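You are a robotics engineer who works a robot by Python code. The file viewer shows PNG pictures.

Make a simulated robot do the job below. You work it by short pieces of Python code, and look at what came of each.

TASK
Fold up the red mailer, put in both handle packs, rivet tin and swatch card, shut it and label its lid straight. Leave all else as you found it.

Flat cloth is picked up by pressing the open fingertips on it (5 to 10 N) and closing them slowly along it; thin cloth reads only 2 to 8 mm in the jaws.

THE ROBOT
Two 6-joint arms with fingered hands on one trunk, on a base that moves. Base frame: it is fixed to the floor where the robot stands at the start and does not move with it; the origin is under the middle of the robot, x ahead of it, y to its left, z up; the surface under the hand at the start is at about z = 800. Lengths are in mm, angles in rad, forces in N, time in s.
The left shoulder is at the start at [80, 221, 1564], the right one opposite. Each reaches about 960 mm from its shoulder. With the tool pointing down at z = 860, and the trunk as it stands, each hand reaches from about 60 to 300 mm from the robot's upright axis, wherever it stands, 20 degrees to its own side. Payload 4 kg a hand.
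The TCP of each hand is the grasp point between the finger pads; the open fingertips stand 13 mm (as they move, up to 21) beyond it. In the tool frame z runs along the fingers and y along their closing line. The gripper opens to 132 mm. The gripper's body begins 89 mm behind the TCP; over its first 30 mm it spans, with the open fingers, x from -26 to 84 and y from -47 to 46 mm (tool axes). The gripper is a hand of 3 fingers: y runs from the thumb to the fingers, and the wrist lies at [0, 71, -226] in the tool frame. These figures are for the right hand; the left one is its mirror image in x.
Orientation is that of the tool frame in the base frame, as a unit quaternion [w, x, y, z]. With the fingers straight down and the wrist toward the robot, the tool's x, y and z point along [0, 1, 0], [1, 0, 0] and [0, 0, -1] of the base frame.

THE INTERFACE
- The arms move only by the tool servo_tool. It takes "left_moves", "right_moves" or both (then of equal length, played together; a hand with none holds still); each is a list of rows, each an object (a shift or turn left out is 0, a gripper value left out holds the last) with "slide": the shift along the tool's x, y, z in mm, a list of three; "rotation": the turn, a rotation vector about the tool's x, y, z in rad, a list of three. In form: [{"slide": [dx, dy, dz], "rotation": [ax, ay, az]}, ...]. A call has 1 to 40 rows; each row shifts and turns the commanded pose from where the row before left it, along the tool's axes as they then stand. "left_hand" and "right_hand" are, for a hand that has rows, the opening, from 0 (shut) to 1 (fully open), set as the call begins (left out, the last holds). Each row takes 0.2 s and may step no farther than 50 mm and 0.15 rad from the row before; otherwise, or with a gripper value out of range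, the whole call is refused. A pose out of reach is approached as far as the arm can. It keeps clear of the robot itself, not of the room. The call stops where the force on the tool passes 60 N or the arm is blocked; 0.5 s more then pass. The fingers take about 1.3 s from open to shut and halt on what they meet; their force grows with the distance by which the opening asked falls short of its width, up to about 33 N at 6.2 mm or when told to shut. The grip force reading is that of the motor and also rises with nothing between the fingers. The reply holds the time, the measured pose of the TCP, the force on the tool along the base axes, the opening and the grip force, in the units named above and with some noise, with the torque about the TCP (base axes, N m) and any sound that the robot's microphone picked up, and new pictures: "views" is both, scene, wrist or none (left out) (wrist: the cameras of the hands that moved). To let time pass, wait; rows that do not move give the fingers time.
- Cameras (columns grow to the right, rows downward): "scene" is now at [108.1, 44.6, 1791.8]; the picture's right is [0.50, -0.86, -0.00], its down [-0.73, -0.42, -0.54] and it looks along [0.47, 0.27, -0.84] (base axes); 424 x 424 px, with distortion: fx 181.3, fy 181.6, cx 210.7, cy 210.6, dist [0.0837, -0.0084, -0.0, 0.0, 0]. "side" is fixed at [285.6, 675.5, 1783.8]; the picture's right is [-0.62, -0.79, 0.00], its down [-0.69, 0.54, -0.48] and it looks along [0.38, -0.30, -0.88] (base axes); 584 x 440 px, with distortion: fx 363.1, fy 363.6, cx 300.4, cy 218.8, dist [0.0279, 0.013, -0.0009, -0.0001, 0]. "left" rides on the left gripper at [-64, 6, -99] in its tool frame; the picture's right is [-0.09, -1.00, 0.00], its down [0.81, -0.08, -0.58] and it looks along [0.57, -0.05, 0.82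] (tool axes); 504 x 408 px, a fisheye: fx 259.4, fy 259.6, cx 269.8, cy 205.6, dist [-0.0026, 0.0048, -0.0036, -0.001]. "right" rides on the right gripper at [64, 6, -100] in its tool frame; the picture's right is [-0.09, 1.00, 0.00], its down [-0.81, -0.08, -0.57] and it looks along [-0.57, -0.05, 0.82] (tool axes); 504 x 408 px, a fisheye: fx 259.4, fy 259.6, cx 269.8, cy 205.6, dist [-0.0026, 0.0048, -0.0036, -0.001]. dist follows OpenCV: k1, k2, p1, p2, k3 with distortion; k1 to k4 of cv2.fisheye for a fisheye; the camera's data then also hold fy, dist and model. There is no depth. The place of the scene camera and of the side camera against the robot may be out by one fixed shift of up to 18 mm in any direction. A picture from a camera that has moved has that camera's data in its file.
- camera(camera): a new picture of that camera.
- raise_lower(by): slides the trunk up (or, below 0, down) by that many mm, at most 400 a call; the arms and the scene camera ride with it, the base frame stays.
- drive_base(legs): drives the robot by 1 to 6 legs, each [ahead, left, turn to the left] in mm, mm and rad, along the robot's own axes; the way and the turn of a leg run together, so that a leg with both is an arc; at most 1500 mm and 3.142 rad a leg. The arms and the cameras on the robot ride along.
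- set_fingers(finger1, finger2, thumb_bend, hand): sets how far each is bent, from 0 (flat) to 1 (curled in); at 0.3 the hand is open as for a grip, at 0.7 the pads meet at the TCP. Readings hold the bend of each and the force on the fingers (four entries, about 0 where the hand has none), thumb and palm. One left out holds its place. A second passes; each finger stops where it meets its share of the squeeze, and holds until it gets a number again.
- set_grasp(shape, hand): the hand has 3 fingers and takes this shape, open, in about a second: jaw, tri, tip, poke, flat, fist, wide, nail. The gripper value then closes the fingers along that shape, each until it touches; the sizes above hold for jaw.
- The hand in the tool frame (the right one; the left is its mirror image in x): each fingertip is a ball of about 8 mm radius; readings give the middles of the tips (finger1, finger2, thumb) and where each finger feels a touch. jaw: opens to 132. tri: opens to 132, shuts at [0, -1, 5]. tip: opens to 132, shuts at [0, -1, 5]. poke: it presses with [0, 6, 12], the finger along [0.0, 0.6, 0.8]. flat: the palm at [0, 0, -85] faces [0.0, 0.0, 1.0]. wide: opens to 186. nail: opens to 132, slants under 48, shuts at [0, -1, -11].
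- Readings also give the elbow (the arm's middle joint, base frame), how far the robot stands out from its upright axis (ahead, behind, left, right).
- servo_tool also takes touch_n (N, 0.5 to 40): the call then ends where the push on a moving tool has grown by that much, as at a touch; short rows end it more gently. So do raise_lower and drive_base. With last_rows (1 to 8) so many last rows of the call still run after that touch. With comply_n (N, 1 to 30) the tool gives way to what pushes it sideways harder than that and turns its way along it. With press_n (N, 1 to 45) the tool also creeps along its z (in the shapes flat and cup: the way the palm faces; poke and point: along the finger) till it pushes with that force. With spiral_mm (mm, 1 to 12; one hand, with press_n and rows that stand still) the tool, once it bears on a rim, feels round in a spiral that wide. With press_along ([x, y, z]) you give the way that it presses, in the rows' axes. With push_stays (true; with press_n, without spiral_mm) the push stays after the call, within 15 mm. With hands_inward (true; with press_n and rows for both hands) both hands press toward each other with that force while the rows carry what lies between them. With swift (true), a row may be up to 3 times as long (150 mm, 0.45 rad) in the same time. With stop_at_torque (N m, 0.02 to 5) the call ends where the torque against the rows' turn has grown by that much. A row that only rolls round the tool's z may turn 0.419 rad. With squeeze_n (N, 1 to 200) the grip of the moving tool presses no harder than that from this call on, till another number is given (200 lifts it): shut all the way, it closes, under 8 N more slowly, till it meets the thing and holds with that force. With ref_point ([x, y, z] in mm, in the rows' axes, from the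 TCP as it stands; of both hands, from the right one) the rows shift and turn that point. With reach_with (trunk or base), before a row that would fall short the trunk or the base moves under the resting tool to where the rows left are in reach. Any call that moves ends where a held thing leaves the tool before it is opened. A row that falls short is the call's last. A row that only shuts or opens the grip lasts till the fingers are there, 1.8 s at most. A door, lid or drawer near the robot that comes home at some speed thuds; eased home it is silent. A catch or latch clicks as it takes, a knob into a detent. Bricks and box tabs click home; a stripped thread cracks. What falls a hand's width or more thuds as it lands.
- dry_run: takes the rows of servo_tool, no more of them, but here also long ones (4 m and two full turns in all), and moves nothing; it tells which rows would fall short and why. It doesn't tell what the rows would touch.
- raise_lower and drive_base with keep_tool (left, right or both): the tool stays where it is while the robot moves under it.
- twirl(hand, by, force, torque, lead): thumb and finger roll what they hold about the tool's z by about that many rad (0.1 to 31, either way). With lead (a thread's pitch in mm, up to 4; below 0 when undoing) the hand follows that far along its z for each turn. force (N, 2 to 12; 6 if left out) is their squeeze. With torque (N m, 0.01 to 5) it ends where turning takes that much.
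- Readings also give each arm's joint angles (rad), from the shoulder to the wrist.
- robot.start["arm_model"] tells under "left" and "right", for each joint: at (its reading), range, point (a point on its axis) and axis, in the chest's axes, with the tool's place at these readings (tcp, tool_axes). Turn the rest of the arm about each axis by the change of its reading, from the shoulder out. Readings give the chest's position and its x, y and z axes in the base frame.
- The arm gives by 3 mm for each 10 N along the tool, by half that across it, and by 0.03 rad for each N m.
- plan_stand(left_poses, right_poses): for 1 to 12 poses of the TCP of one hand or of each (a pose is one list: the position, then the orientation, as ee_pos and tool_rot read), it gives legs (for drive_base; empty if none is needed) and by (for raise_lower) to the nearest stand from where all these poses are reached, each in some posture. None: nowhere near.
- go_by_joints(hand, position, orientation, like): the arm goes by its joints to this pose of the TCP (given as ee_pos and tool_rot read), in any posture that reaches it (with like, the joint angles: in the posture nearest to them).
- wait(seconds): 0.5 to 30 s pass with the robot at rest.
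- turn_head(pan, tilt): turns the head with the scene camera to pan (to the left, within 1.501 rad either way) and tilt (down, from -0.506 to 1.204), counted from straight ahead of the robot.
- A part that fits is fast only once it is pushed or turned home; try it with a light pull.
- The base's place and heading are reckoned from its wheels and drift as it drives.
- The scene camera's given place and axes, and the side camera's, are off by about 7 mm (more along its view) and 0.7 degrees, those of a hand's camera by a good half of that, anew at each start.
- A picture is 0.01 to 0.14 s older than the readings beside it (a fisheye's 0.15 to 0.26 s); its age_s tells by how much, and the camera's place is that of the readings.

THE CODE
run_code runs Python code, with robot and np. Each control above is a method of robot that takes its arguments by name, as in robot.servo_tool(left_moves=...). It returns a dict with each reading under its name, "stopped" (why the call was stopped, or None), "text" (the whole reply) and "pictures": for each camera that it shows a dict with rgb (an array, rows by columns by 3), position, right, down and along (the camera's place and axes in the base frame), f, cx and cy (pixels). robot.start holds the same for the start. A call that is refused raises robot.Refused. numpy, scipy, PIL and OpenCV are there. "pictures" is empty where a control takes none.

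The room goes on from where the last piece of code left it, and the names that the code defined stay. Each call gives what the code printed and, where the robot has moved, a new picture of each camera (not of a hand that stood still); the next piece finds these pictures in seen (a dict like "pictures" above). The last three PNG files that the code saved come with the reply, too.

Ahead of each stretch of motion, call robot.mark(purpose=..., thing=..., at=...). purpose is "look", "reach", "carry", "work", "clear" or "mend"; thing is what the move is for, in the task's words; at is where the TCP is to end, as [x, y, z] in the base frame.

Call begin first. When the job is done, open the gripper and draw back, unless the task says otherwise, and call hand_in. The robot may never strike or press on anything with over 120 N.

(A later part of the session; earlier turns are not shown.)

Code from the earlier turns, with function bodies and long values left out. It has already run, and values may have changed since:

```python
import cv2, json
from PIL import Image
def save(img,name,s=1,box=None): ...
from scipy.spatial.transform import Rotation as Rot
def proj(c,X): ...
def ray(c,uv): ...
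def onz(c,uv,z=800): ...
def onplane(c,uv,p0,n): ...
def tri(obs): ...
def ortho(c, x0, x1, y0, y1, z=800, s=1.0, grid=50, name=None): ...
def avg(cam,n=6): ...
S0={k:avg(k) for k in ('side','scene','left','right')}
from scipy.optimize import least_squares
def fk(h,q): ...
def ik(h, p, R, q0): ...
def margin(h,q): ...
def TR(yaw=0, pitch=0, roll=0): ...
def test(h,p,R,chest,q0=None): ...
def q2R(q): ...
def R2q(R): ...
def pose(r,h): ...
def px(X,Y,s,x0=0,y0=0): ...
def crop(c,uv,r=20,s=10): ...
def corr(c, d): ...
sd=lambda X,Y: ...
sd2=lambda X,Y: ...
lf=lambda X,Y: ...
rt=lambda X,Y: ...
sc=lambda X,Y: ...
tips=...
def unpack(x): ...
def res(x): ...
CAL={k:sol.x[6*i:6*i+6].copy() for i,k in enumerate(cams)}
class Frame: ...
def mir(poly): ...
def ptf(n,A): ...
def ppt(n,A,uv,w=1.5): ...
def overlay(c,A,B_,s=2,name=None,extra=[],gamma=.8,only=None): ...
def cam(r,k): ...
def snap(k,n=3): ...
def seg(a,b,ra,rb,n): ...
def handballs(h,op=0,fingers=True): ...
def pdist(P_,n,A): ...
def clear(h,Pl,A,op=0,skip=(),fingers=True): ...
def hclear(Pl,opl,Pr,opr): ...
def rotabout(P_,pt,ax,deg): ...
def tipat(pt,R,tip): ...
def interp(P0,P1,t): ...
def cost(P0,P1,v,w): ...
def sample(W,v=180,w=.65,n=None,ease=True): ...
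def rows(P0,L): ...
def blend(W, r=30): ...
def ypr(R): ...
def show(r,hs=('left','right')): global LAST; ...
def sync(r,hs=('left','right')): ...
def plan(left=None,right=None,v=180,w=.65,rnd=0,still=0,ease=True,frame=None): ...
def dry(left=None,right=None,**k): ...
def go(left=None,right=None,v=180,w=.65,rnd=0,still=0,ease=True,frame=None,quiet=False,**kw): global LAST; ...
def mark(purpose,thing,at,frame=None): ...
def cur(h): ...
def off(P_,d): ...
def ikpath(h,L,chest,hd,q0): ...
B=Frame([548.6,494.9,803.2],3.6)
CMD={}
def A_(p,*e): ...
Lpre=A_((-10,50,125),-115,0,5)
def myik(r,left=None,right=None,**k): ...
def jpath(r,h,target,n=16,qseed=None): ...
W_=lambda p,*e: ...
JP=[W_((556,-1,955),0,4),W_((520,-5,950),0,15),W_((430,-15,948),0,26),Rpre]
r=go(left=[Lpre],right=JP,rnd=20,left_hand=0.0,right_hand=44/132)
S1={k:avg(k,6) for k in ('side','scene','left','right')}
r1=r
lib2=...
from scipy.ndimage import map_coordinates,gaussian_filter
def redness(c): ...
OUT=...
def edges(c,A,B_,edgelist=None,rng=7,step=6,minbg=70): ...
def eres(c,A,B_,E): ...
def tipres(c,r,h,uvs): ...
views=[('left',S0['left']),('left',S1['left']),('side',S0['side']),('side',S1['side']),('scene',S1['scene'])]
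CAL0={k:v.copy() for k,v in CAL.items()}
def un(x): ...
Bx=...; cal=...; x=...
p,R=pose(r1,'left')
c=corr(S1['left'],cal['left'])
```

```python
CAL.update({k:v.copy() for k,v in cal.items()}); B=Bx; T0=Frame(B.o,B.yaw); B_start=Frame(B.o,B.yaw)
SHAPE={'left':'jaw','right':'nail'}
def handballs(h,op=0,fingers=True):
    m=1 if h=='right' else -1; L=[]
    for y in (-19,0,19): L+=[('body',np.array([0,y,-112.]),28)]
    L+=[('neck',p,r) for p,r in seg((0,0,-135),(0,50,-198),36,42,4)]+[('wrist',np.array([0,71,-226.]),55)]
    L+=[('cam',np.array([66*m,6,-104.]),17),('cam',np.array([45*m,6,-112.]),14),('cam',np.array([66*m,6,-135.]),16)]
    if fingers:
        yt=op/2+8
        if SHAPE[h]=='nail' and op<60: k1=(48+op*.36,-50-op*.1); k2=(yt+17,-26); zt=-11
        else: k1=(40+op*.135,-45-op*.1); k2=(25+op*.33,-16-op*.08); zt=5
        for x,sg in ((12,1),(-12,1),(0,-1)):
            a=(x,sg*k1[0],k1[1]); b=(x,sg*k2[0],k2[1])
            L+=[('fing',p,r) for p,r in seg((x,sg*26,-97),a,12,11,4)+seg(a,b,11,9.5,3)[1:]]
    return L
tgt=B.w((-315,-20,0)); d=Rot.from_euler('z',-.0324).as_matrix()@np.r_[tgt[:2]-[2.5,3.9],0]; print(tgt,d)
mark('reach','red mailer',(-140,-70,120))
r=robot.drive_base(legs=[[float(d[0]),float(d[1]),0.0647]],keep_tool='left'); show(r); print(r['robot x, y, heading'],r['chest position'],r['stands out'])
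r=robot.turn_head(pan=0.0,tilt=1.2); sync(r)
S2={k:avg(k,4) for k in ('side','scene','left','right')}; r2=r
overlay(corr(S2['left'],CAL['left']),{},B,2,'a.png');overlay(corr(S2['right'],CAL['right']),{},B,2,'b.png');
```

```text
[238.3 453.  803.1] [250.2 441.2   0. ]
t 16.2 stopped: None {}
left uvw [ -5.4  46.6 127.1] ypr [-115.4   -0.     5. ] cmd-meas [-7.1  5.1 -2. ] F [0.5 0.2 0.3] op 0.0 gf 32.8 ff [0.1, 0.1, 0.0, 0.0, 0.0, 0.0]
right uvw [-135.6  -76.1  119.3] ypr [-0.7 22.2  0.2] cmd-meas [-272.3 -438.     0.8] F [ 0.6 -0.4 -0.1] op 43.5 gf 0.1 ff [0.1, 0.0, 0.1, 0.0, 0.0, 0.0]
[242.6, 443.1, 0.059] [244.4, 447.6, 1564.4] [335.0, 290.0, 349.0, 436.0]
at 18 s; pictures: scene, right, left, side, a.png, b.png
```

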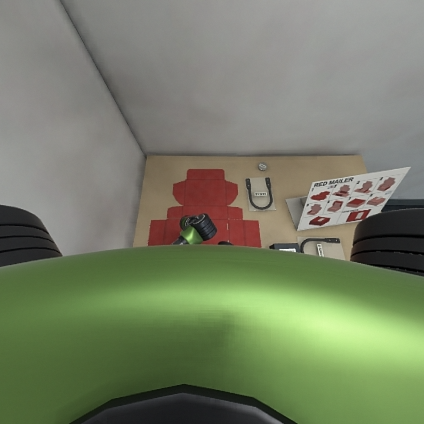

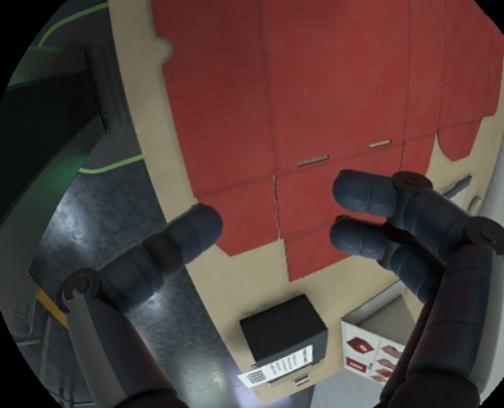

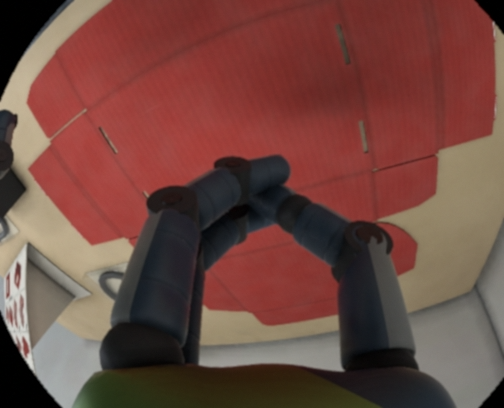

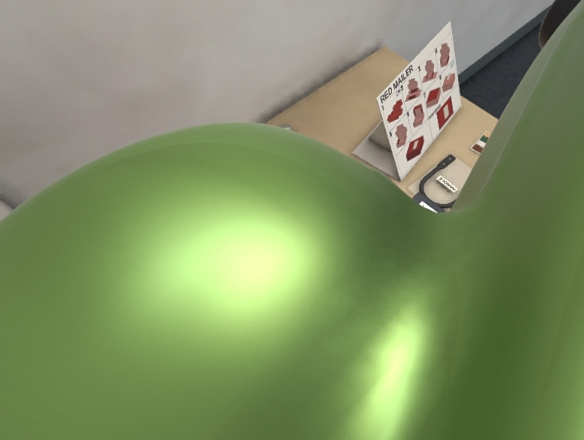

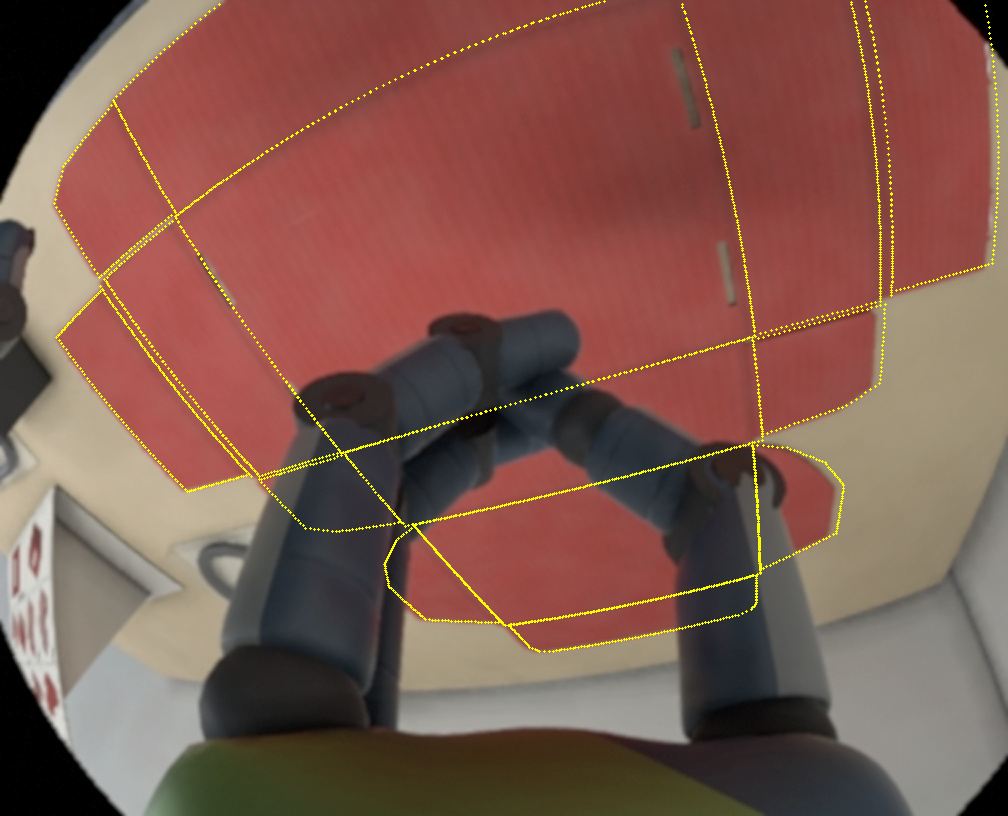

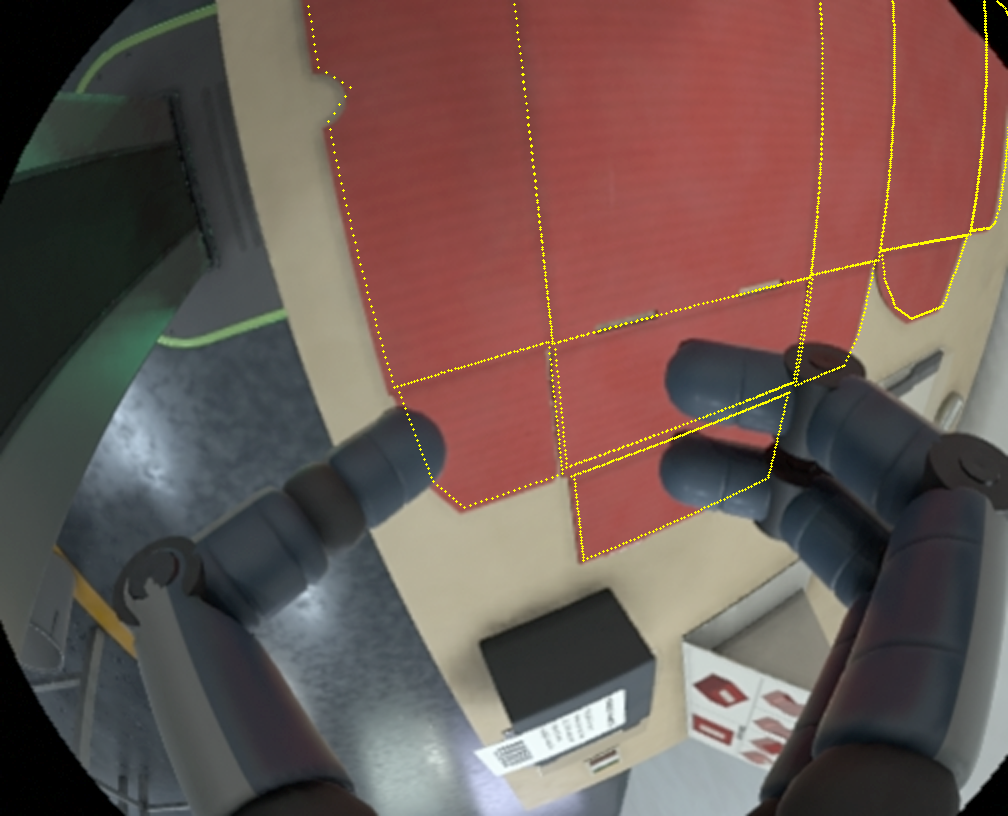

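```python
views=[('left',S2['left']),('right',S2['right']),('scene',S2['scene'])]
CAL1={k:v.copy() for k,v in CAL.items()}
x=np.r_[CAL['left'],CAL['right'],CAL['scene'],B.o,B.yaw]
def un(x): return {'left':x[:6],'right':x[6:12],'scene':x[12:18]},Frame(x[18:21],x[21])
for it in range(2):
    cal,Bx=un(x); E=[edges(corr(c,cal[k]),{},Bx,rng=5 if k!='scene' else 2) for k,c in views]
    def f(x):
        cal,Bx=un(x); r=[eres(corr(c,cal[k]),{},Bx,e)/1.0 for (k,c),e in zip(views,E)]
        r+=[np.concatenate([(proj(corr(S0[k],cal[k]),t)-uv)/s for k,t,uv,s in tips if k in ('left','right')]),(x[:3]-CAL1['left'][:3])/.7,(x[3:6]-CAL1['left'][3:])/.15,x[6:9]/5,x[9:12]/.5,(x[12:15]-CAL1['scene'][:3])/8,(x[15:18]-CAL1['scene'][3:])/.4,[(x[20]-803.1)/1]]
        return np.concatenate(r)
    s=least_squares(f,x,loss='soft_l1'); x=s.x
    cal,Bx=un(x); print([ (len(e),round(float(np.sqrt(np.mean(eres(corr(c,cal[k]),{},Bx,e)**2))),2)) for (k,c),e in zip(views,E)],x.round(2).tolist())
CAL.update({k:v.copy() for k,v in cal.items()}); B=Bx; T0=Frame(B.o,B.yaw)
HOLD=A_((3,62,19),-178,0,6)
Rsc=tipat((-180,-75,30),TR(0,10),(0,-31,-12))
print(Rsc[0],hclear(HOLD,10,Rsc,44))
myik(r2,left=[off(HOLD,(0,0,12))],right=[Rsc])
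for a in (20,45,70,90,110,125):
    th=ppt('front',{'front':a},(-150,-75),-8)
    P_=tipat(th,TR(0,10+a*.2),(0,-31,-12)); print(a,th,hclear(HOLD,10,P_,44),clear('right',P_,{'front':a},44),clear('left',HOLD,{'front':a},10,skip=('base',)))
```

```text
[(138, 0.62), (74, 0.38), (162, 0.74)] [0.75, 1.32, -8.73, -0.15, -0.04, 0.02, 0.17, -3.74, 7.79, -0.12, -0.01, 0.06, 4.38, 32.71, -15.35, 0.38, 0.29, -0.24, 553.03, 490.31, 802.68, 3.29]
[(143, 0.3), (75, 0.22), (163, 0.98)] [0.67, 1.33, -8.78, -0.14, -0.05, 0.01, 0.13, -3.78, 7.69, -0.13, -0.01, 0.05, 4.36, 38.77, -17.31, 0.64, 0.3, -0.25, 553.0, 490.12, 802.66, 3.28]
[-147.4  -75.    23.6] (56, 'wrist', 'wrist')
left 0.30/5 0.42/5 0.53/5 0.65/5 0.77/1 0.76/1 0.75/1 0.75/1 0.75/1 0.75/1 [-0.59, -0.4, 0.0, 1.64, -0.52, -0.67, -2.16]
right 0.38/5 0.39/5 0.40/5 0.40/5 0.41/5 0.42/5 0.42/5 0.43/5 0.43/5 0.44/5 [-0.97, -0.38, 0.0, 1.64, 0.43, -1.57, 0.91]
20 [-149.6  -75.    13.1] (52, 'wrist', 'wrist') [(-3, 'fing', 'front'), (33, 'fing', 'base')] [(54, 'fing', 'outL'), (57, 'fing', 'back')]
45 [-139.1  -75.    37.2] (57, 'wrist', 'wrist') [(7, 'fing', 'front'), (46, 'fing', 'efR')] [(54, 'fing', 'outL'), (57, 'fing', 'back')]
70 [-119.4  -75.    54.6] (59, 'wrist', 'cam') [(15, 'fing', 'front'), (49, 'fing', 'efR')] [(54, 'fing', 'outL'), (57, 'fing', 'back')]
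90 [-99.5 -75.   61.5] (51, 'wrist', 'cam') [(19, 'fing', 'front'), (51, 'fing', 'efR')] [(39, 'fing', 'front'), (54, 'fing', 'outL')]
110 [-78.4 -75.   61.1] (47, 'wrist', 'cam') [(19, 'fing', 'front'), (51, 'fing', 'efR')] [(14, 'fing', 'front'), (46, 'fing', 'efL')]
125 [-63.4 -75.   56.1] (47, 'wrist', 'cam') [(17, 'fing', 'front'), (46, 'fing', 'base')] [(-6, 'fing', 'front'), (40, 'fing', 'efL')]
at 18 s; pictures: none, as the robot has not moved
```

```python
mark('reach','red mailer',HOLD[0])
r=go(left=[off(HOLD,(0,0,8))],right=[off(Rsc,(0,0,-8))],left_hand=10/132,still=2)
print(r['left_fingertips'],r['right_fingertips'])
S3={k:avg(k,3) for k in ('left','right')}; r3=r
r=go(left=[off(HOLD,(0,0,-10))],v=15,ease=False,touch_n=3)
print(r['text'][:700])
p,R=B.inv(pose(r,'left')); print(np.array(r['left_fingertips'])@R.T+p)
```

```text
t 20.9 stopped: None {}
left uvw [ 3.  63.5 27. ] ypr [-177.8   -0.     5.8] cmd-meas [-0.  -1.5 -0. ] F [ 0.7 -0.   0.2] op 8.7 gf 0.0 ff [0.0, 0.0, 0.0, 0.1, 0.0, 0.0]
right uvw [-147.1  -74.5   14.3] ypr [-0.2  9.9  0.1] cmd-meas [-0.3 -0.5  1.2] F [-0.5 -0.5  0.6] op 43.5 gf 0.0 ff [0.0, 0.0, 0.1, 0.0, 0.0, 0.0]
[[-12.1, 13.3, 4.7], [11.8, 12.3, 5.4], [-0.3, -14.4, 3.7]] [[11.9, 30.3, -11.3], [-11.4, 29.8, -10.8], [0.4, -30.9, -12.1]]
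t 22.6 stopped: stopped in row 6 (left hand): the force on the tool changed by as much as was asked; the commanded pose now lies on the row's line, as far along as the tool got {}
left uvw [ 4.9 62.  16.9] ypr [-177.8   -0.1    5.7] cmd-meas [-1.9 -0.  -7.9] F [-0.2  0.3  2.3] op 8.9 gf 0.1 ff [2.4, 0.1, 0.0, 0.0, 0.1, 0.1]
right uvw [-147.   -74.5   14.3] ypr [-0.2  9.9  0.1] cmd-meas [-0.4 -0.5  1.2] F [ 0.8 -0.4 -0.3] op 43.5 gf 0.1 ff [0.1, 0.0, 0.0, 0.0, 0.1, 0.0]
time_s: 22.6
left_ee_pos: [554.3, 552.3, 819.6]
left_tool_rot: [0.033, 0.739, -0.672, 0.037]
left_ft_force: [-0.2, 0.3, 2.3]
left_torque: [0.08, 0.01, 0.0]
left_grip_width: 8.9
left_grip_force: 0.1
left_shape: jaw
left_bend: [0.67, 0.67, 0.68]
left_finger forces: [2.4, 0.1, 0.0, 0.0, 0.1, 0.1]
left_fingertips: [[-12.1, 13.3, 4.7], [11.8, 12.3, 5.4], [-0.3, -14.4, 3.7]]
left_touch: [[-16.8, 10.6, 14.6], -, -]
left_joint angles: [-0.607, -0.386, 0.0, 1.588, -0.569, -0.649, -2.098]
left_elbow: [221.7, 727.2, 1201.1]
right_ee_pos: [410.5, 407.3, 817.0]
right_tool_rot: [0.059, 0.685, 0.723, 0.063]
right_ft_force: [0.8, -0.4, -0.3]
right_torque: [0.02, 0.01, -0.01]
right_grip_width: 43.5
right_gri
[[-8.9 73.1 11.1]
 [-7.  49.3 12.7]
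 [19.3 62.5 13.2]]
at 23 s; pictures: scene, right, left, side
```

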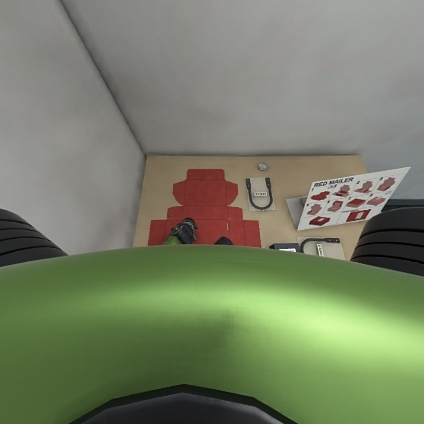

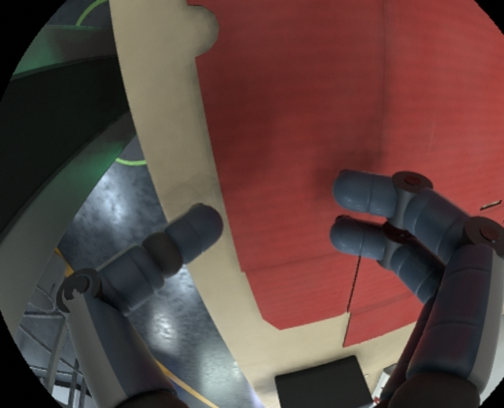

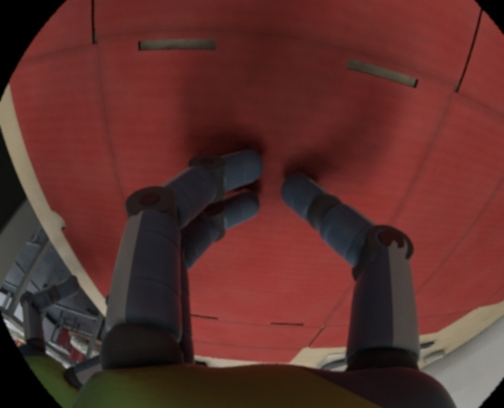

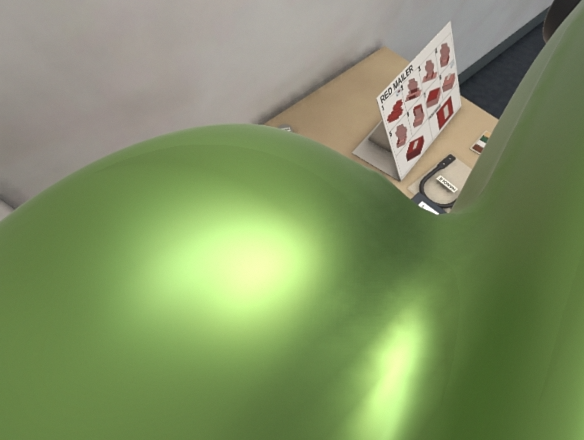

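```python
mark('work','red mailer',cur('left')[0])
r=robot.servo_tool(left_moves=[{}]*5,press_n=14,push_stays=True); show(r); sync(r,['left'])
print(r['left_fingertips'],r['left_touch'])
mark('reach','red mailer',off(Rsc,(0,0,-22))[0])
r=go(right=[off(Rsc,(0,0,-30))],v=15,ease=False,touch_n=2.5)
p,R=B.inv(pose(r,'right')); print(np.array(r['right_fingertips'])@R.T+p, r.get('right_touch'))
S4={k:avg(k,3) for k in ('left','right')}
save(S4['right']['rgb'],'a.png',6,(120,150,280,290))
save(S4['left']['rgb'],'b.png',6,(0,230,160,370))
```

```text
t 23.8 stopped: None {}
left uvw [ 2.9 62.2 14.4] ypr [-177.8   -0.1    5.5] cmd-meas [ 2.  -0.2  2.5] F [-0.9  1.6 14.1] op 11.2 gf 0.1 ff [10.2, 0.0, 0.0, 0.1, 4.2, 0.1]
right uvw [-146.6  -73.8   14. ] ypr [-0.2 10.1  0.1] cmd-meas [-0.8 -1.2  1.5] F [-0.4 -0.2 -0.4] op 43.5 gf 0.0 ff [0.1, 0.0, 0.1, 0.0, 0.1, 0.0]
[[-12.2, 11.9, 4.1], [11.8, 12.3, 5.4], [-0.3, -14.4, 3.7]] [[-16.2, 11.4, 12.5], None, [-4.6, -15.0, 13.6]]
t 25.7 stopped: stopped in row 7 (right hand): the force on the tool changed by as much as was asked; the commanded pose now lies on the row's line, as far along as the tool got {}
left uvw [ 3.3 62.2 14.9] ypr [-177.8    0.     5.4] cmd-meas [-0.4  0.  -0.5] F [-1.4  1.7 14.8] op 10.0 gf 0.1 ff [13.7, 0.1, 0.0, 0.0, 0.8, 0.0]
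right uvw [-147.9  -75.3   -0.1] ypr [-0.2  9.9  0.1] cmd-meas [ 0.5  0.3 -6.4] F [ 0.3  0.7 -0.4] op 43.8 gf 0.1 ff [0.0, 0.1, 0.1, 0.0, 0.4, 0.0]
[[-119.9  -63.5   16.3]
 [-120.4  -86.8   15.7]
 [-180.4  -74.8    6.5]] [None, None, [-0.3, -31.5, -0.5]]
at 26 s; pictures: scene, right, side, a.png, b.png
```

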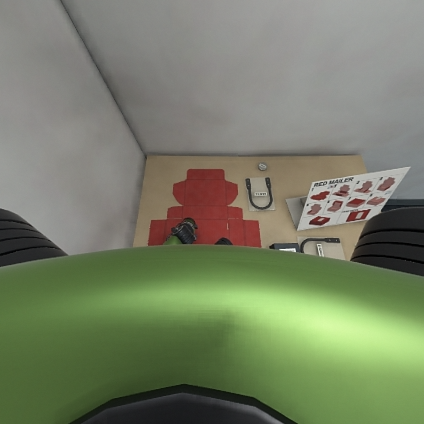

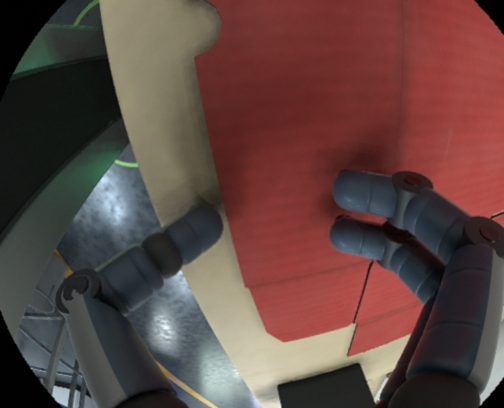

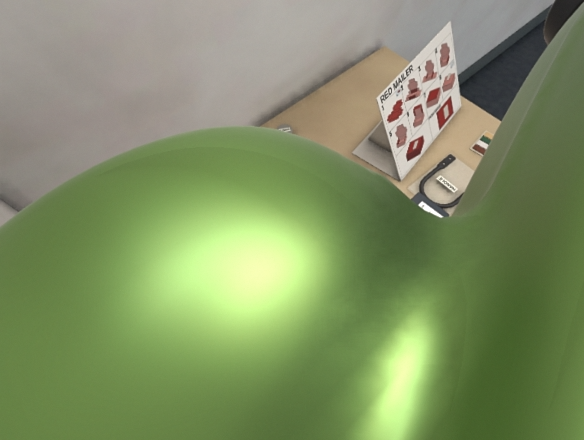

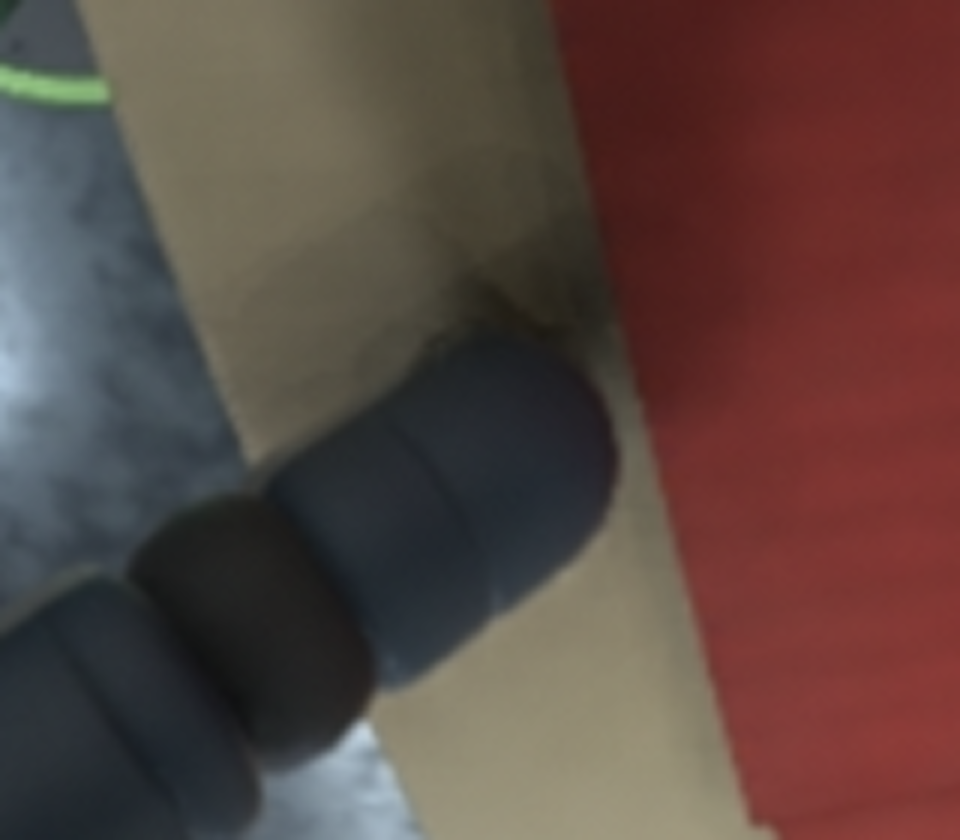

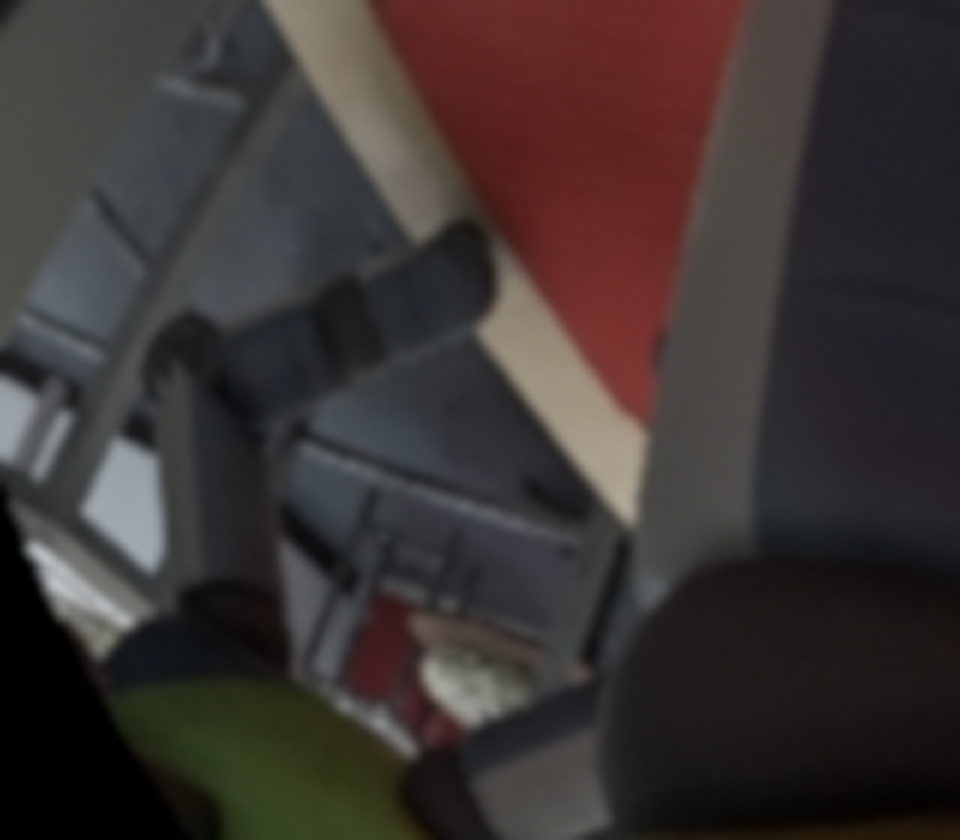

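```python
def along(h,d): return (CMD[h][1].T@(B.R@np.array(d,float))).round(4).tolist()
def tips_(r,h):
    p,R=B.inv(pose(r,h)); return np.array(r[h+'_fingertips'])@R.T+p
P0=cur('right')
mark('work','red mailer',off(P0,(15,0,0))[0])
r=go(right=[off(P0,(17,0,0))],v=8,ease=False,touch_n=5,press_n=2.5,press_along=along('right',(0,0,-1)))
sync(r,['right']); print(tips_(r,'right'),r.get('right_touch'))
S4={k:avg(k,3) for k in ('left','right')}
a=cv2.resize(S4['right']['rgb'][130:290,140:300],None,fx=5,fy=5,interpolation=cv2.INTER_CUBIC); b=cv2.resize(S4['left']['rgb'][230:330,30:130],None,fx=8,fy=8,interpolation=cv2.INTER_CUBIC)
Image.fromarray((255*(np.hstack([a,b])/255.)**.7).astype(np.uint8)).save('a.png')
```

```text
t 27.7 stopped: stopped in row 8 (right hand): the force on the tool changed by as much as was asked; the commanded pose now lies on the row's line, as far along as the tool got {}
left uvw [ 4.3 61.8 16.5] ypr [-177.8    0.1    5.4] cmd-meas [-1.5  0.4 -2.1] F [-0.4  2.7 15.2] op 9.5 gf 0.1 ff [14.6, 0.1, 0.0, 0.0, 0.0, 0.0]
right uvw [-140.   -74.4    3.1] ypr [-0.3  9.6 -0.1] cmd-meas [ 9.1 -0.9 -3.2] F [-2.2  0.2  2.8] op 44.3 gf 0.2 ff [0.0, 0.0, 0.0, 0.0, 3.4, 0.0]
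[[-111.9  -62.6   19.3]
 [-112.5  -85.9   18.8]
 [-173.7  -74.3    9.4]] [None, None, [-0.3, -29.6, -2.6]]
at 28 s; pictures: scene, right, side, a.png
```

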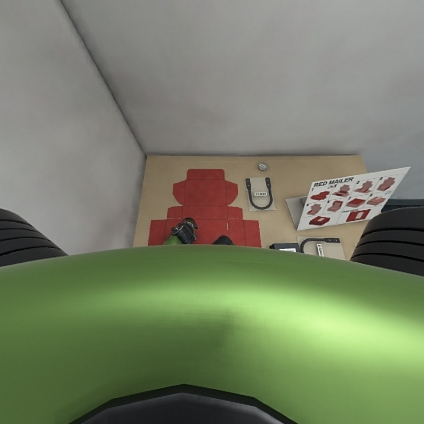

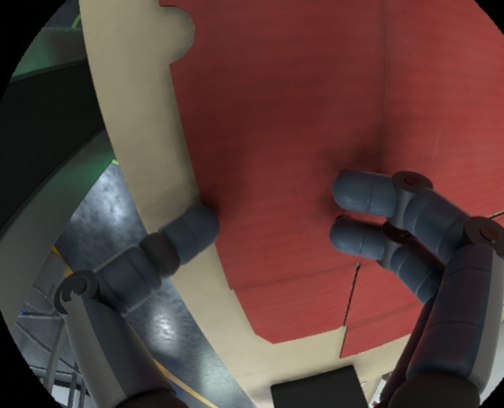

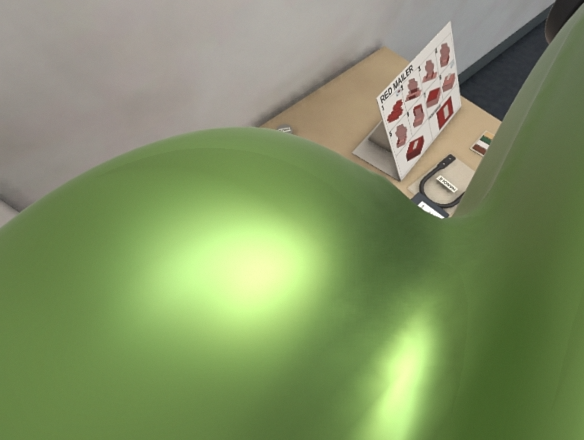

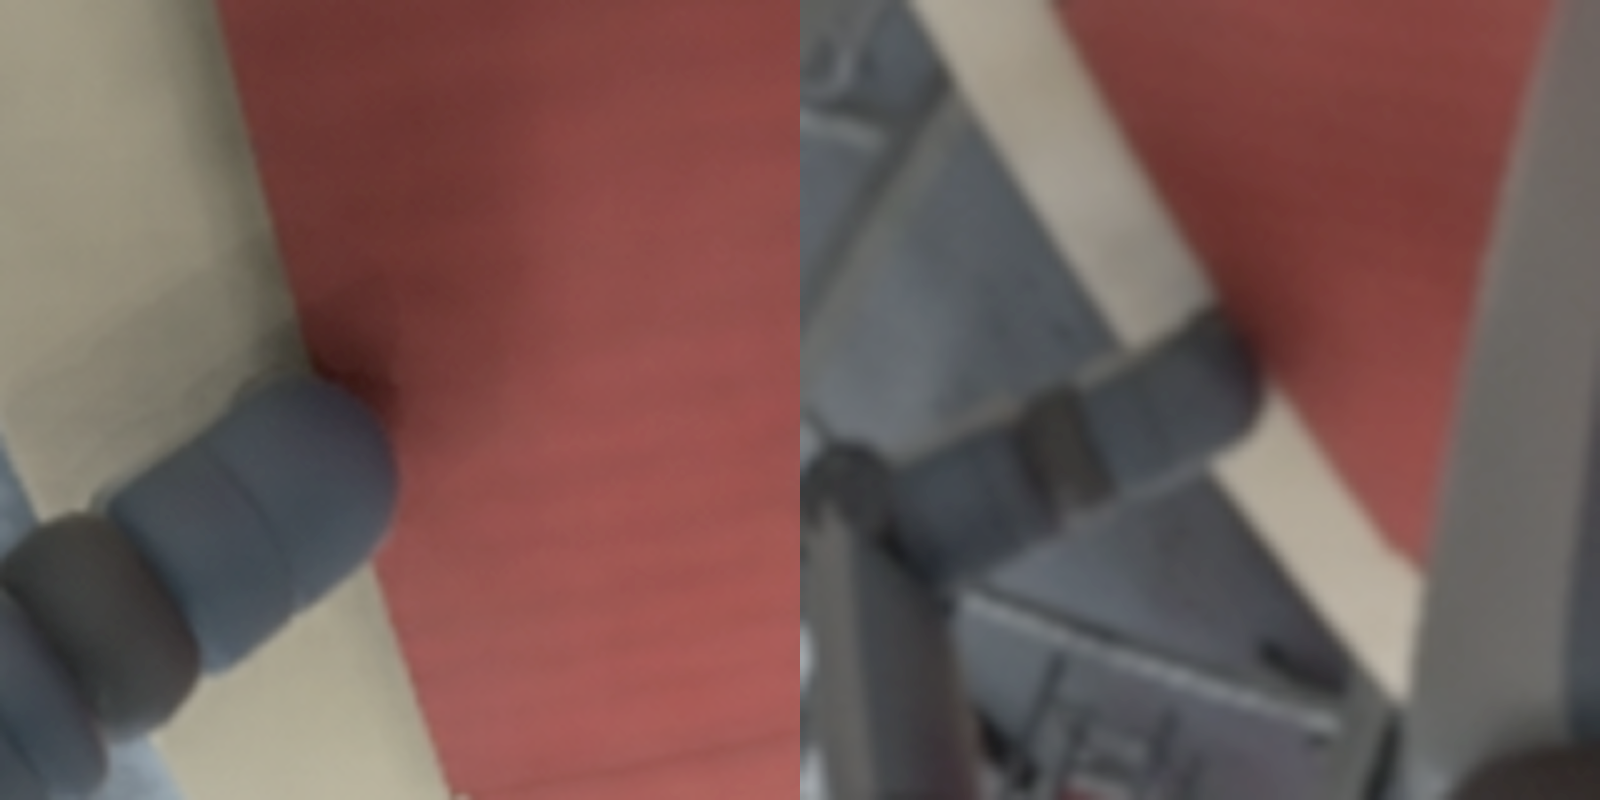

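```python
def fit(cs,A,B_,free=(),pose_free=(0,1,2,3),edgelist=None,rng=6,iters=2,verbose=True,minbg=70):
    x0=np.r_[B_.o,B_.yaw,[A.get(n,0) for n in free]]; idx=list(pose_free)+list(range(4,len(x0)))
    def un(y):
        x=x0.copy(); x[idx]=y; A2=dict(A); A2.update(zip(free,x[4:])); return A2,Frame(x[:3],x[3])
    y=x0[idx]
    for it in range(iters):
        A2,B2=un(y); E=[edges(c,A2,B2,edgelist,rng=rng,step=4,minbg=minbg) for c in cs]
        f=lambda y:np.concatenate([eres(c,*un(y),e) for c,e in zip(cs,E)]+[(y-x0[idx])/20])
        y=least_squares(f,y,loss='soft_l1',f_scale=.7).x
    A2,B2=un(y)
    if verbose: print('fit',[(len(e),round(float(np.median(np.abs(eres(c,A2,B2,e)))),2) if e else 0) for c,e in zip(cs,E)],'d',B_.l(B2.o),'dyaw %.2f'%(B2.yaw-B_.yaw),{n:round(float(A2[n]),1) for n in free})
    return A2,B2
cr=corr(S4['right'],CAL['right']); cl=corr(S4['left'],CAL['left'])
for c in (cr,cl,corr(S3['right'],CAL['right']),corr(S3['left'],CAL['left'])):
    A2,B2=fit([c],{},B,minbg=50)
A2,B2=fit([cr],{},B,minbg=50)
rr=robot.camera(camera='right'); print([k for k in rr if k!='text'])
p,R=pose(r,'right'); print(B2.l(np.array(r['right_fingertips'])@R.T+p))
overlay(cr,A2,B2,2.5,'a.png');
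```

```text
fit [(75, 0.15)] d [-1.7 -1.1 -3.5] dyaw 0.28 {}
fit [(124, 0.24)] d [0.8 3.2 0.3] dyaw 0.08 {}
fit [(83, 0.15)] d [-0.5 -0.2 -3.5] dyaw 0.21 {}
fit [(133, 0.19)] d [-0.2  3.9  0.7] dyaw -0.07 {}
fit [(75, 0.15)] d [-1.7 -1.1 -3.5] dyaw 0.28 {}
['stopped', 'taken', 'pictures']
[[-110.6  -61.    22.8]
 [-111.2  -84.3   22.2]
 [-172.4  -72.3   12.9]]
at 28 s; pictures: a.png
```

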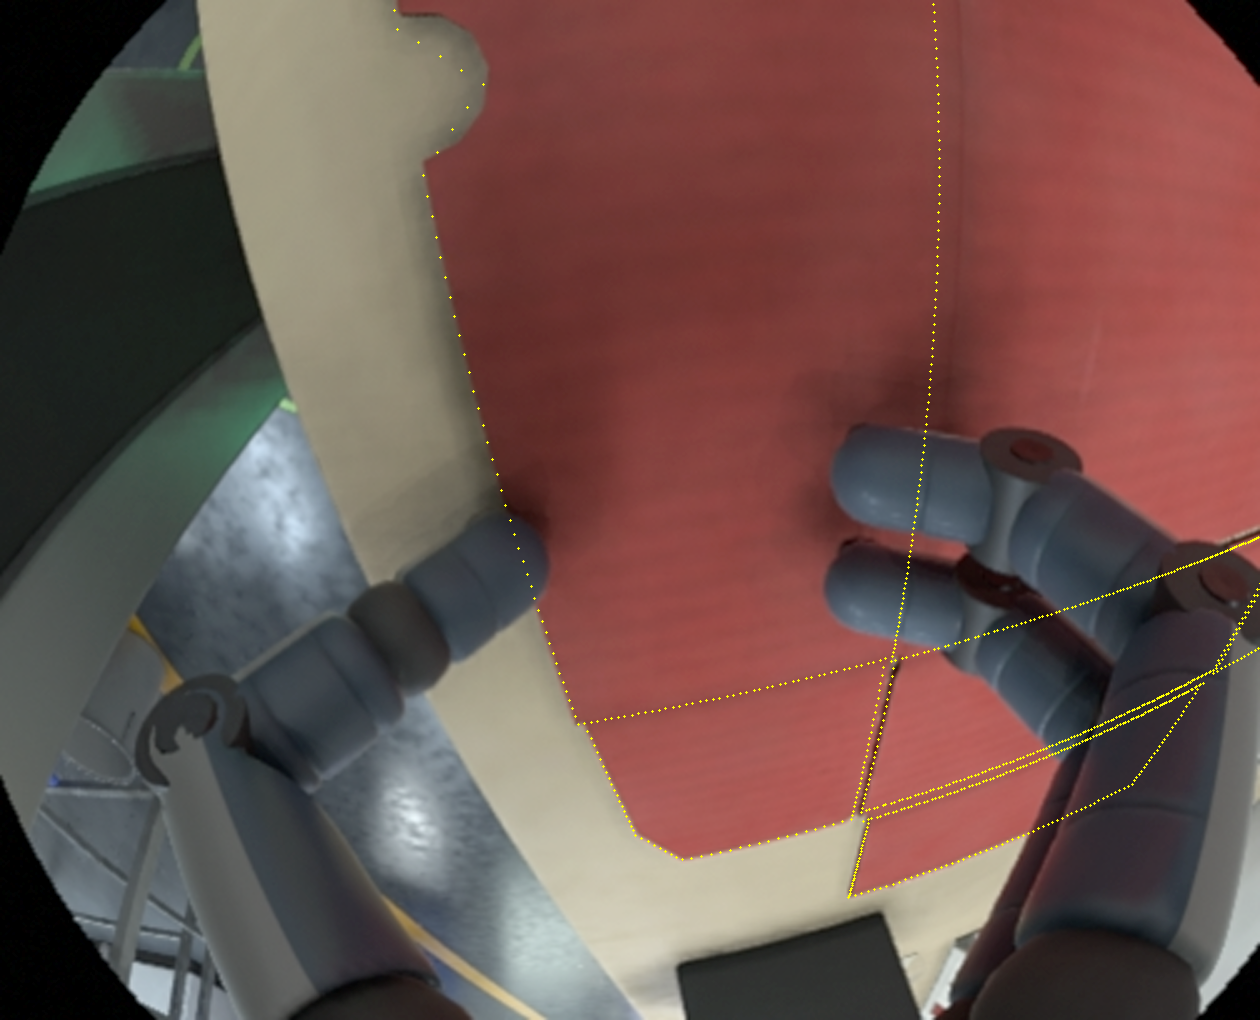

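```python
lib3=r'''
LIN=[('base',(-90,-120),(-90,120)),('base',(90,-120),(90,120)),('back',(171,-115),(171,115)),('lid',(343.5,-110),(343.5,110))]
for g in (1,-1): LIN+=[('base',(-20,130.5*g),(20,130.5*g)),('front',(-98,129*g),(-160,129*g)),('back',(98,129*g),(160,129*g)),('lid',(180,122*g),(330,122*g))]
def lines(c,A,B_,L_=None,rng=7,step=8):
    im=gaussian_filter(c['rgb'].astype(float),(.7,.7,0)); I=im[...,0]; Rd=im[...,0]-im[...,1]; H,W=I.shape; out=[]
    for n,a,b in (LIN if L_ is None else L_):
        a=np.array(a,float);b=np.array(b,float);L=np.linalg.norm(b-a); d=(b-a)/L
        for t in np.linspace(0,1,max(2,int(L/step))):
            q=a+(b-a)*t; uv=proj(c,B_.w(ppt(n,A,[q,q+d])))
            if not(8<uv[0,0]<W-9 and 8<uv[0,1]<H-9): continue
            e=uv[1]-uv[0]; sc_=np.linalg.norm(e); e/=sc_; nn=np.array([-e[1],e[0]])
            hw=max(2.5,2.8*sc_); k=int(hw*4); s=np.arange(-rng*4-k,rng*4+k+1)/4
            pts=uv[0]+s[:,None,None]*nn+np.arange(-3,4)[None,:,None]*e
            if (map_coordinates(Rd,[pts[...,1],pts[...,0]],order=1)/(1+map_coordinates(I,[pts[...,1],pts[...,0]],order=1))).min()<.42: continue
            pr=map_coordinates(I,[pts[...,1],pts[...,0]],order=1).mean(1); pr=gaussian_filter(pr,k/4)
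            dd=(pr[:-2*k]+pr[2*k:])/2-pr[k:-k]; i=dd.argmax()
            if dd[i]<.025*pr[k+i] or i in (0,len(dd)-1): continue
            out.append((n,q,uv[0]+s[k+i]*nn,nn))
    return out
def fit(cs,A,B_,free=(),pose_free=(0,1,2,3),edgelist=None,linelist=None,rng=6,iters=2,verbose=True,minbg=50):
    x0=np.r_[B_.o,B_.yaw,[A.get(n,0) for n in free]]; idx=list(pose_free)+list(range(4,len(x0)))
    def un(y):
        x=x0.copy(); x[idx]=y; A2=dict(A); A2.update(zip(free,x[4:])); return A2,Frame(x[:3],x[3])
    y=x0[idx]
    for it in range(iters):
        A2,B2=un(y); E=[(edges(c,A2,B2,edgelist,rng=rng,step=4,minbg=minbg) if edgelist!=[] else [])+lines(c,A2,B2,linelist,rng=rng+2,step=5) for c in cs]
        f=lambda y:np.concatenate([eres(c,*un(y),e) for c,e in zip(cs,E)]+[(y-x0[idx])/20])
        y=least_squares(f,y,loss='soft_l1',f_scale=.7).x
    A2,B2=un(y)
    if verbose: print('fit',[(len(e),round(float(np.median(np.abs(eres(c,A2,B2,e)))),2) if e else 0) for c,e in zip(cs,E)],'d',B_.l(B2.o),'dyaw %.2f'%(B2.yaw-B_.yaw),{n:round(float(A2[n]),1) for n in free})
    return A2,B2
'''
exec(lib3)
for c in (cr,cl,corr(S3['right'],CAL['right']),corr(S3['left'],CAL['left']),corr(S2['right'],CAL['right']),corr(S2['left'],CAL['left'])):
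    A2,B2=fit([c],{},B); A2,B2=fit([c],{},B,free=('front',))
A2,B2=fit([cr],{},B,free=('front',))
print(B2.l(np.array(r['right_fingertips'])@R.T+p))
overlay(cr,A2,B2,2,'a.png');
```

```text
fit [(96, 1.08)] d [-0.2  2.3  0.1] dyaw -0.32 {}
fit [(100, 1.08)] d [ 0.5  4.4 -0.5] dyaw -0.40 {'front': 2.6}
fit [(238, 0.45)] d [ 0.3  1.8 -0.4] dyaw 0.15 {}
fit [(238, 0.55)] d [ 1.5  1.6 -1.5] dyaw 0.10 {'front': 1.7}
fit [(106, 1.02)] d [0.6 3.4 0.1] dyaw -0.35 {}
fit [(104, 0.84)] d [ 1.   6.1 -0.1] dyaw -0.43 {'front': 3.4}
fit [(256, 0.38)] d [-0.8  2.1 -0.1] dyaw 0.00 {}
fit [(258, 0.54)] d [ 0.3  1.9 -1. ] dyaw -0.05 {'front': 1.6}
fit [(285, 0.26)] d [ 0.3 -1.6 -0.5] dyaw 0.05 {}
fit [(285, 0.26)] d [ 0.2 -1.8 -0.4] dyaw 0.08 {'front': -0.8}
fit [(366, 0.26)] d [ 0.7  0.1 -0.2] dyaw -0.02 {}
fit [(366, 0.32)] d [ 1.1  0.4 -0.6] dyaw -0.05 {'front': 2.2}
fit [(100, 1.08)] d [ 0.5  4.4 -0.5] dyaw -0.40 {'front': 2.6}
[[-112.   -67.8   19.8]
 [-112.3  -91.1   19.2]
 [-173.6  -79.9    9.9]]
at 28 s; pictures: a.png
```

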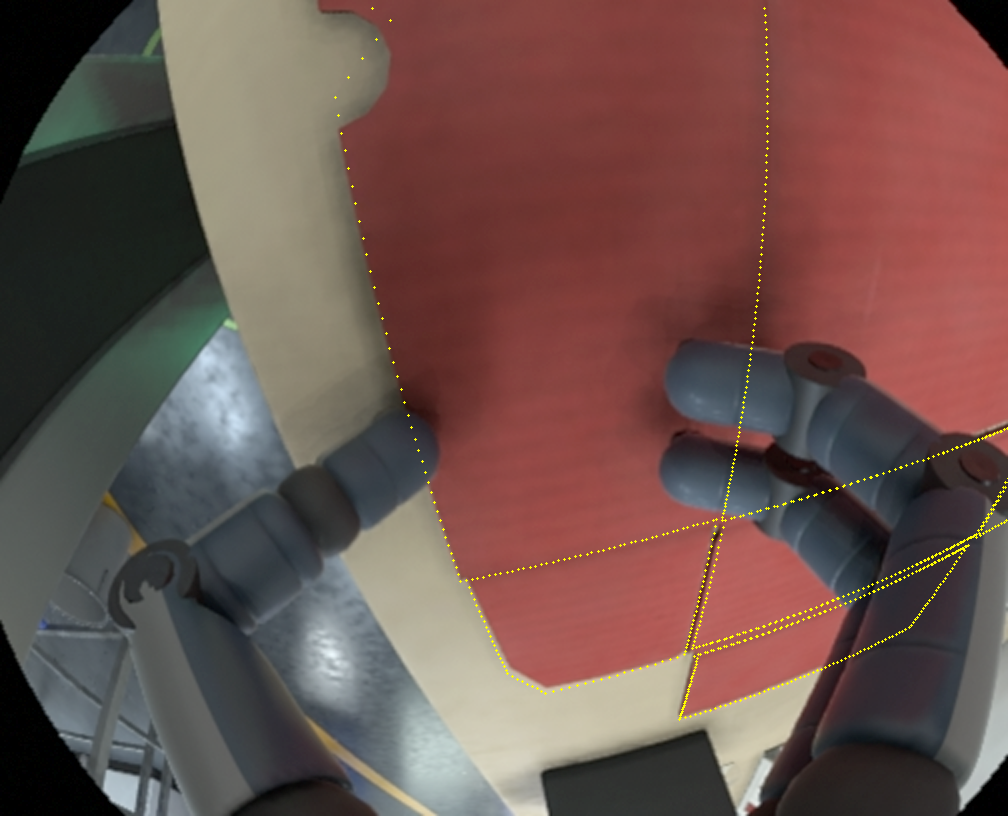

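```python
def zoom2(r_box=(140,130,300,290),l_box=(30,230,130,330),name='a.png',H=640):
    global S4
    S4={k:avg(k,2) for k in ('left','right')}
    L=[]
    for k,b in (('right',r_box),('left',l_box)):
        s=H/(b[3]-b[1]); L.append(cv2.resize(S4[k]['rgb'][b[1]:b[3],b[0]:b[2]],(int((b[2]-b[0])*s),H),interpolation=cv2.INTER_CUBIC))
    Image.fromarray((255*(np.hstack(L)/255.)**.7).astype(np.uint8)).save(name)
P0=cur('right')
r=go(right=[off(P0,(5,0,0))],v=6,ease=False,still=3,press_n=2.5,press_along=along('right',(0,0,-1)))
print(tips_(r,'right'),r.get('right_touch'),r['right_torque'])
zoom2()
```

```text
t 29.9 stopped: None {}
left uvw [ 4.6 61.5 15.8] ypr [-177.8    0.     5.6] cmd-meas [-1.8  0.7 -1.4] F [-0.2  1.6 17. ] op 9.6 gf 0.0 ff [16.5, 0.0, 0.1, 0.0, 0.0, 0.0]
right uvw [-135.8  -75.     2.8] ypr [-0.1  9.5 -0. ] cmd-meas [0.8 0.5 0.3] F [-6.  -0.8  3.4] op 44.1 gf 0.1 ff [0.1, 0.0, 0.0, 0.1, 8.4, 0.0]
[[-107.8  -63.1   19. ]
 [-108.2  -86.4   18.4]
 [-168.3  -74.5   10.1]] [None, None, [3.7, -30.9, -2.0]] [-0.01, 0.13, 0.06]
at 30 s; pictures: scene, right, side, a.png
```

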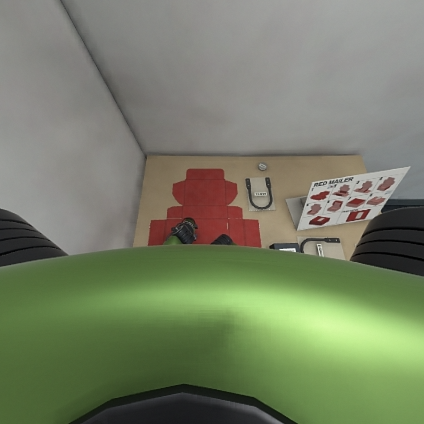

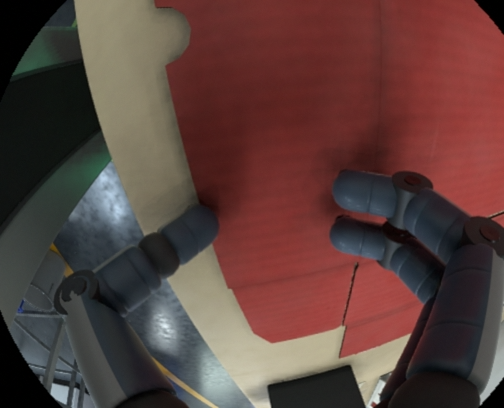

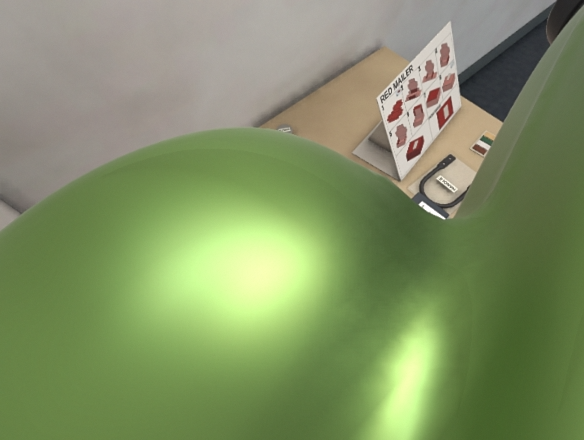

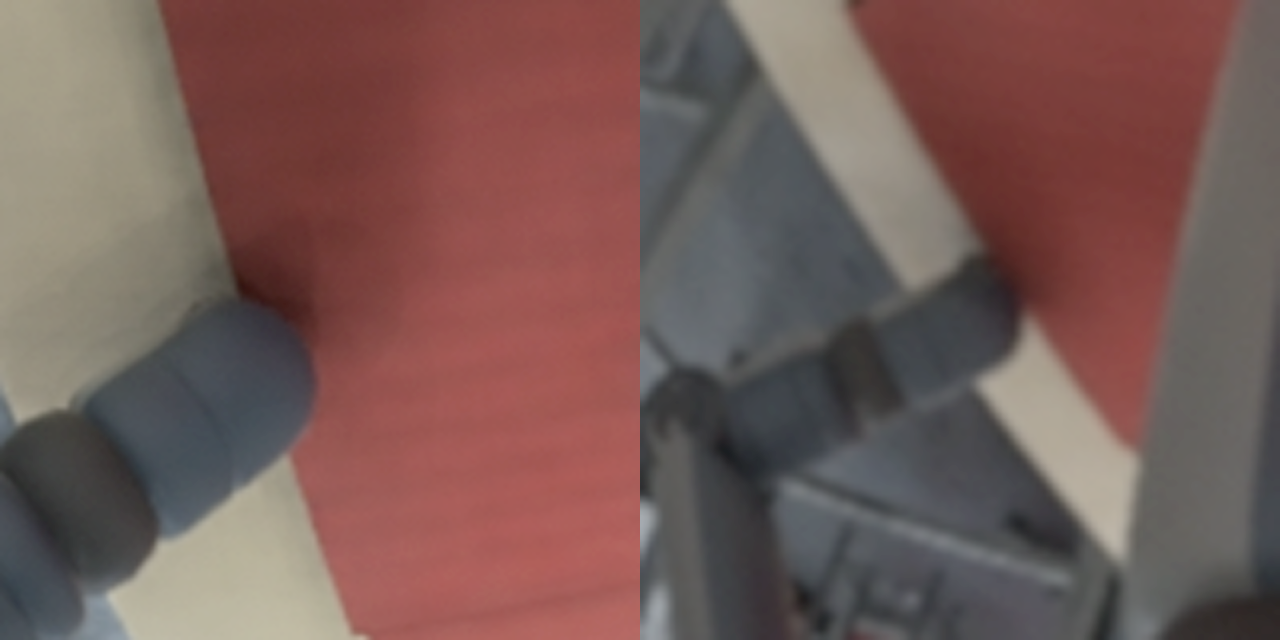

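```python
sync(r,['right']); P0=cur('right')
mark('work','red mailer',off(P0,(1.3,0,14))[0])
r=go(right=[off(P0,(0.3,0,7)),off(P0,(1.3,0,14))],v=14,ease=False,still=3)
print(tips_(r,'right'),r.get('right_touch'),r['right_torque'])
zoom2()
```

```text
t 31.8 stopped: None {}
left uvw [ 5.3 61.4 15.9] ypr [-178.     0.     5.8] cmd-meas [-2.5  0.8 -1.5] F [ 1.3  0.6 12. ] op 8.6 gf 0.1 ff [11.8, 0.0, 0.0, 0.0, 0.1, 0.0]
right uvw [-132.   -73.5   14.9] ypr [-0.4  9.7 -0. ] cmd-meas [-2.5 -1.5  1.9] F [0.3 0.5 0.8] op 43.6 gf 0.1 ff [0.1, 0.1, 0.0, 0.0, 0.0, 0.1]
[[-104.   -61.8   31.2]
 [-104.5  -85.1   30.6]
 [-164.5  -72.9   22.1]] None [0.0, 0.02, -0.04]
at 32 s; pictures: scene, right, side, a.png
```

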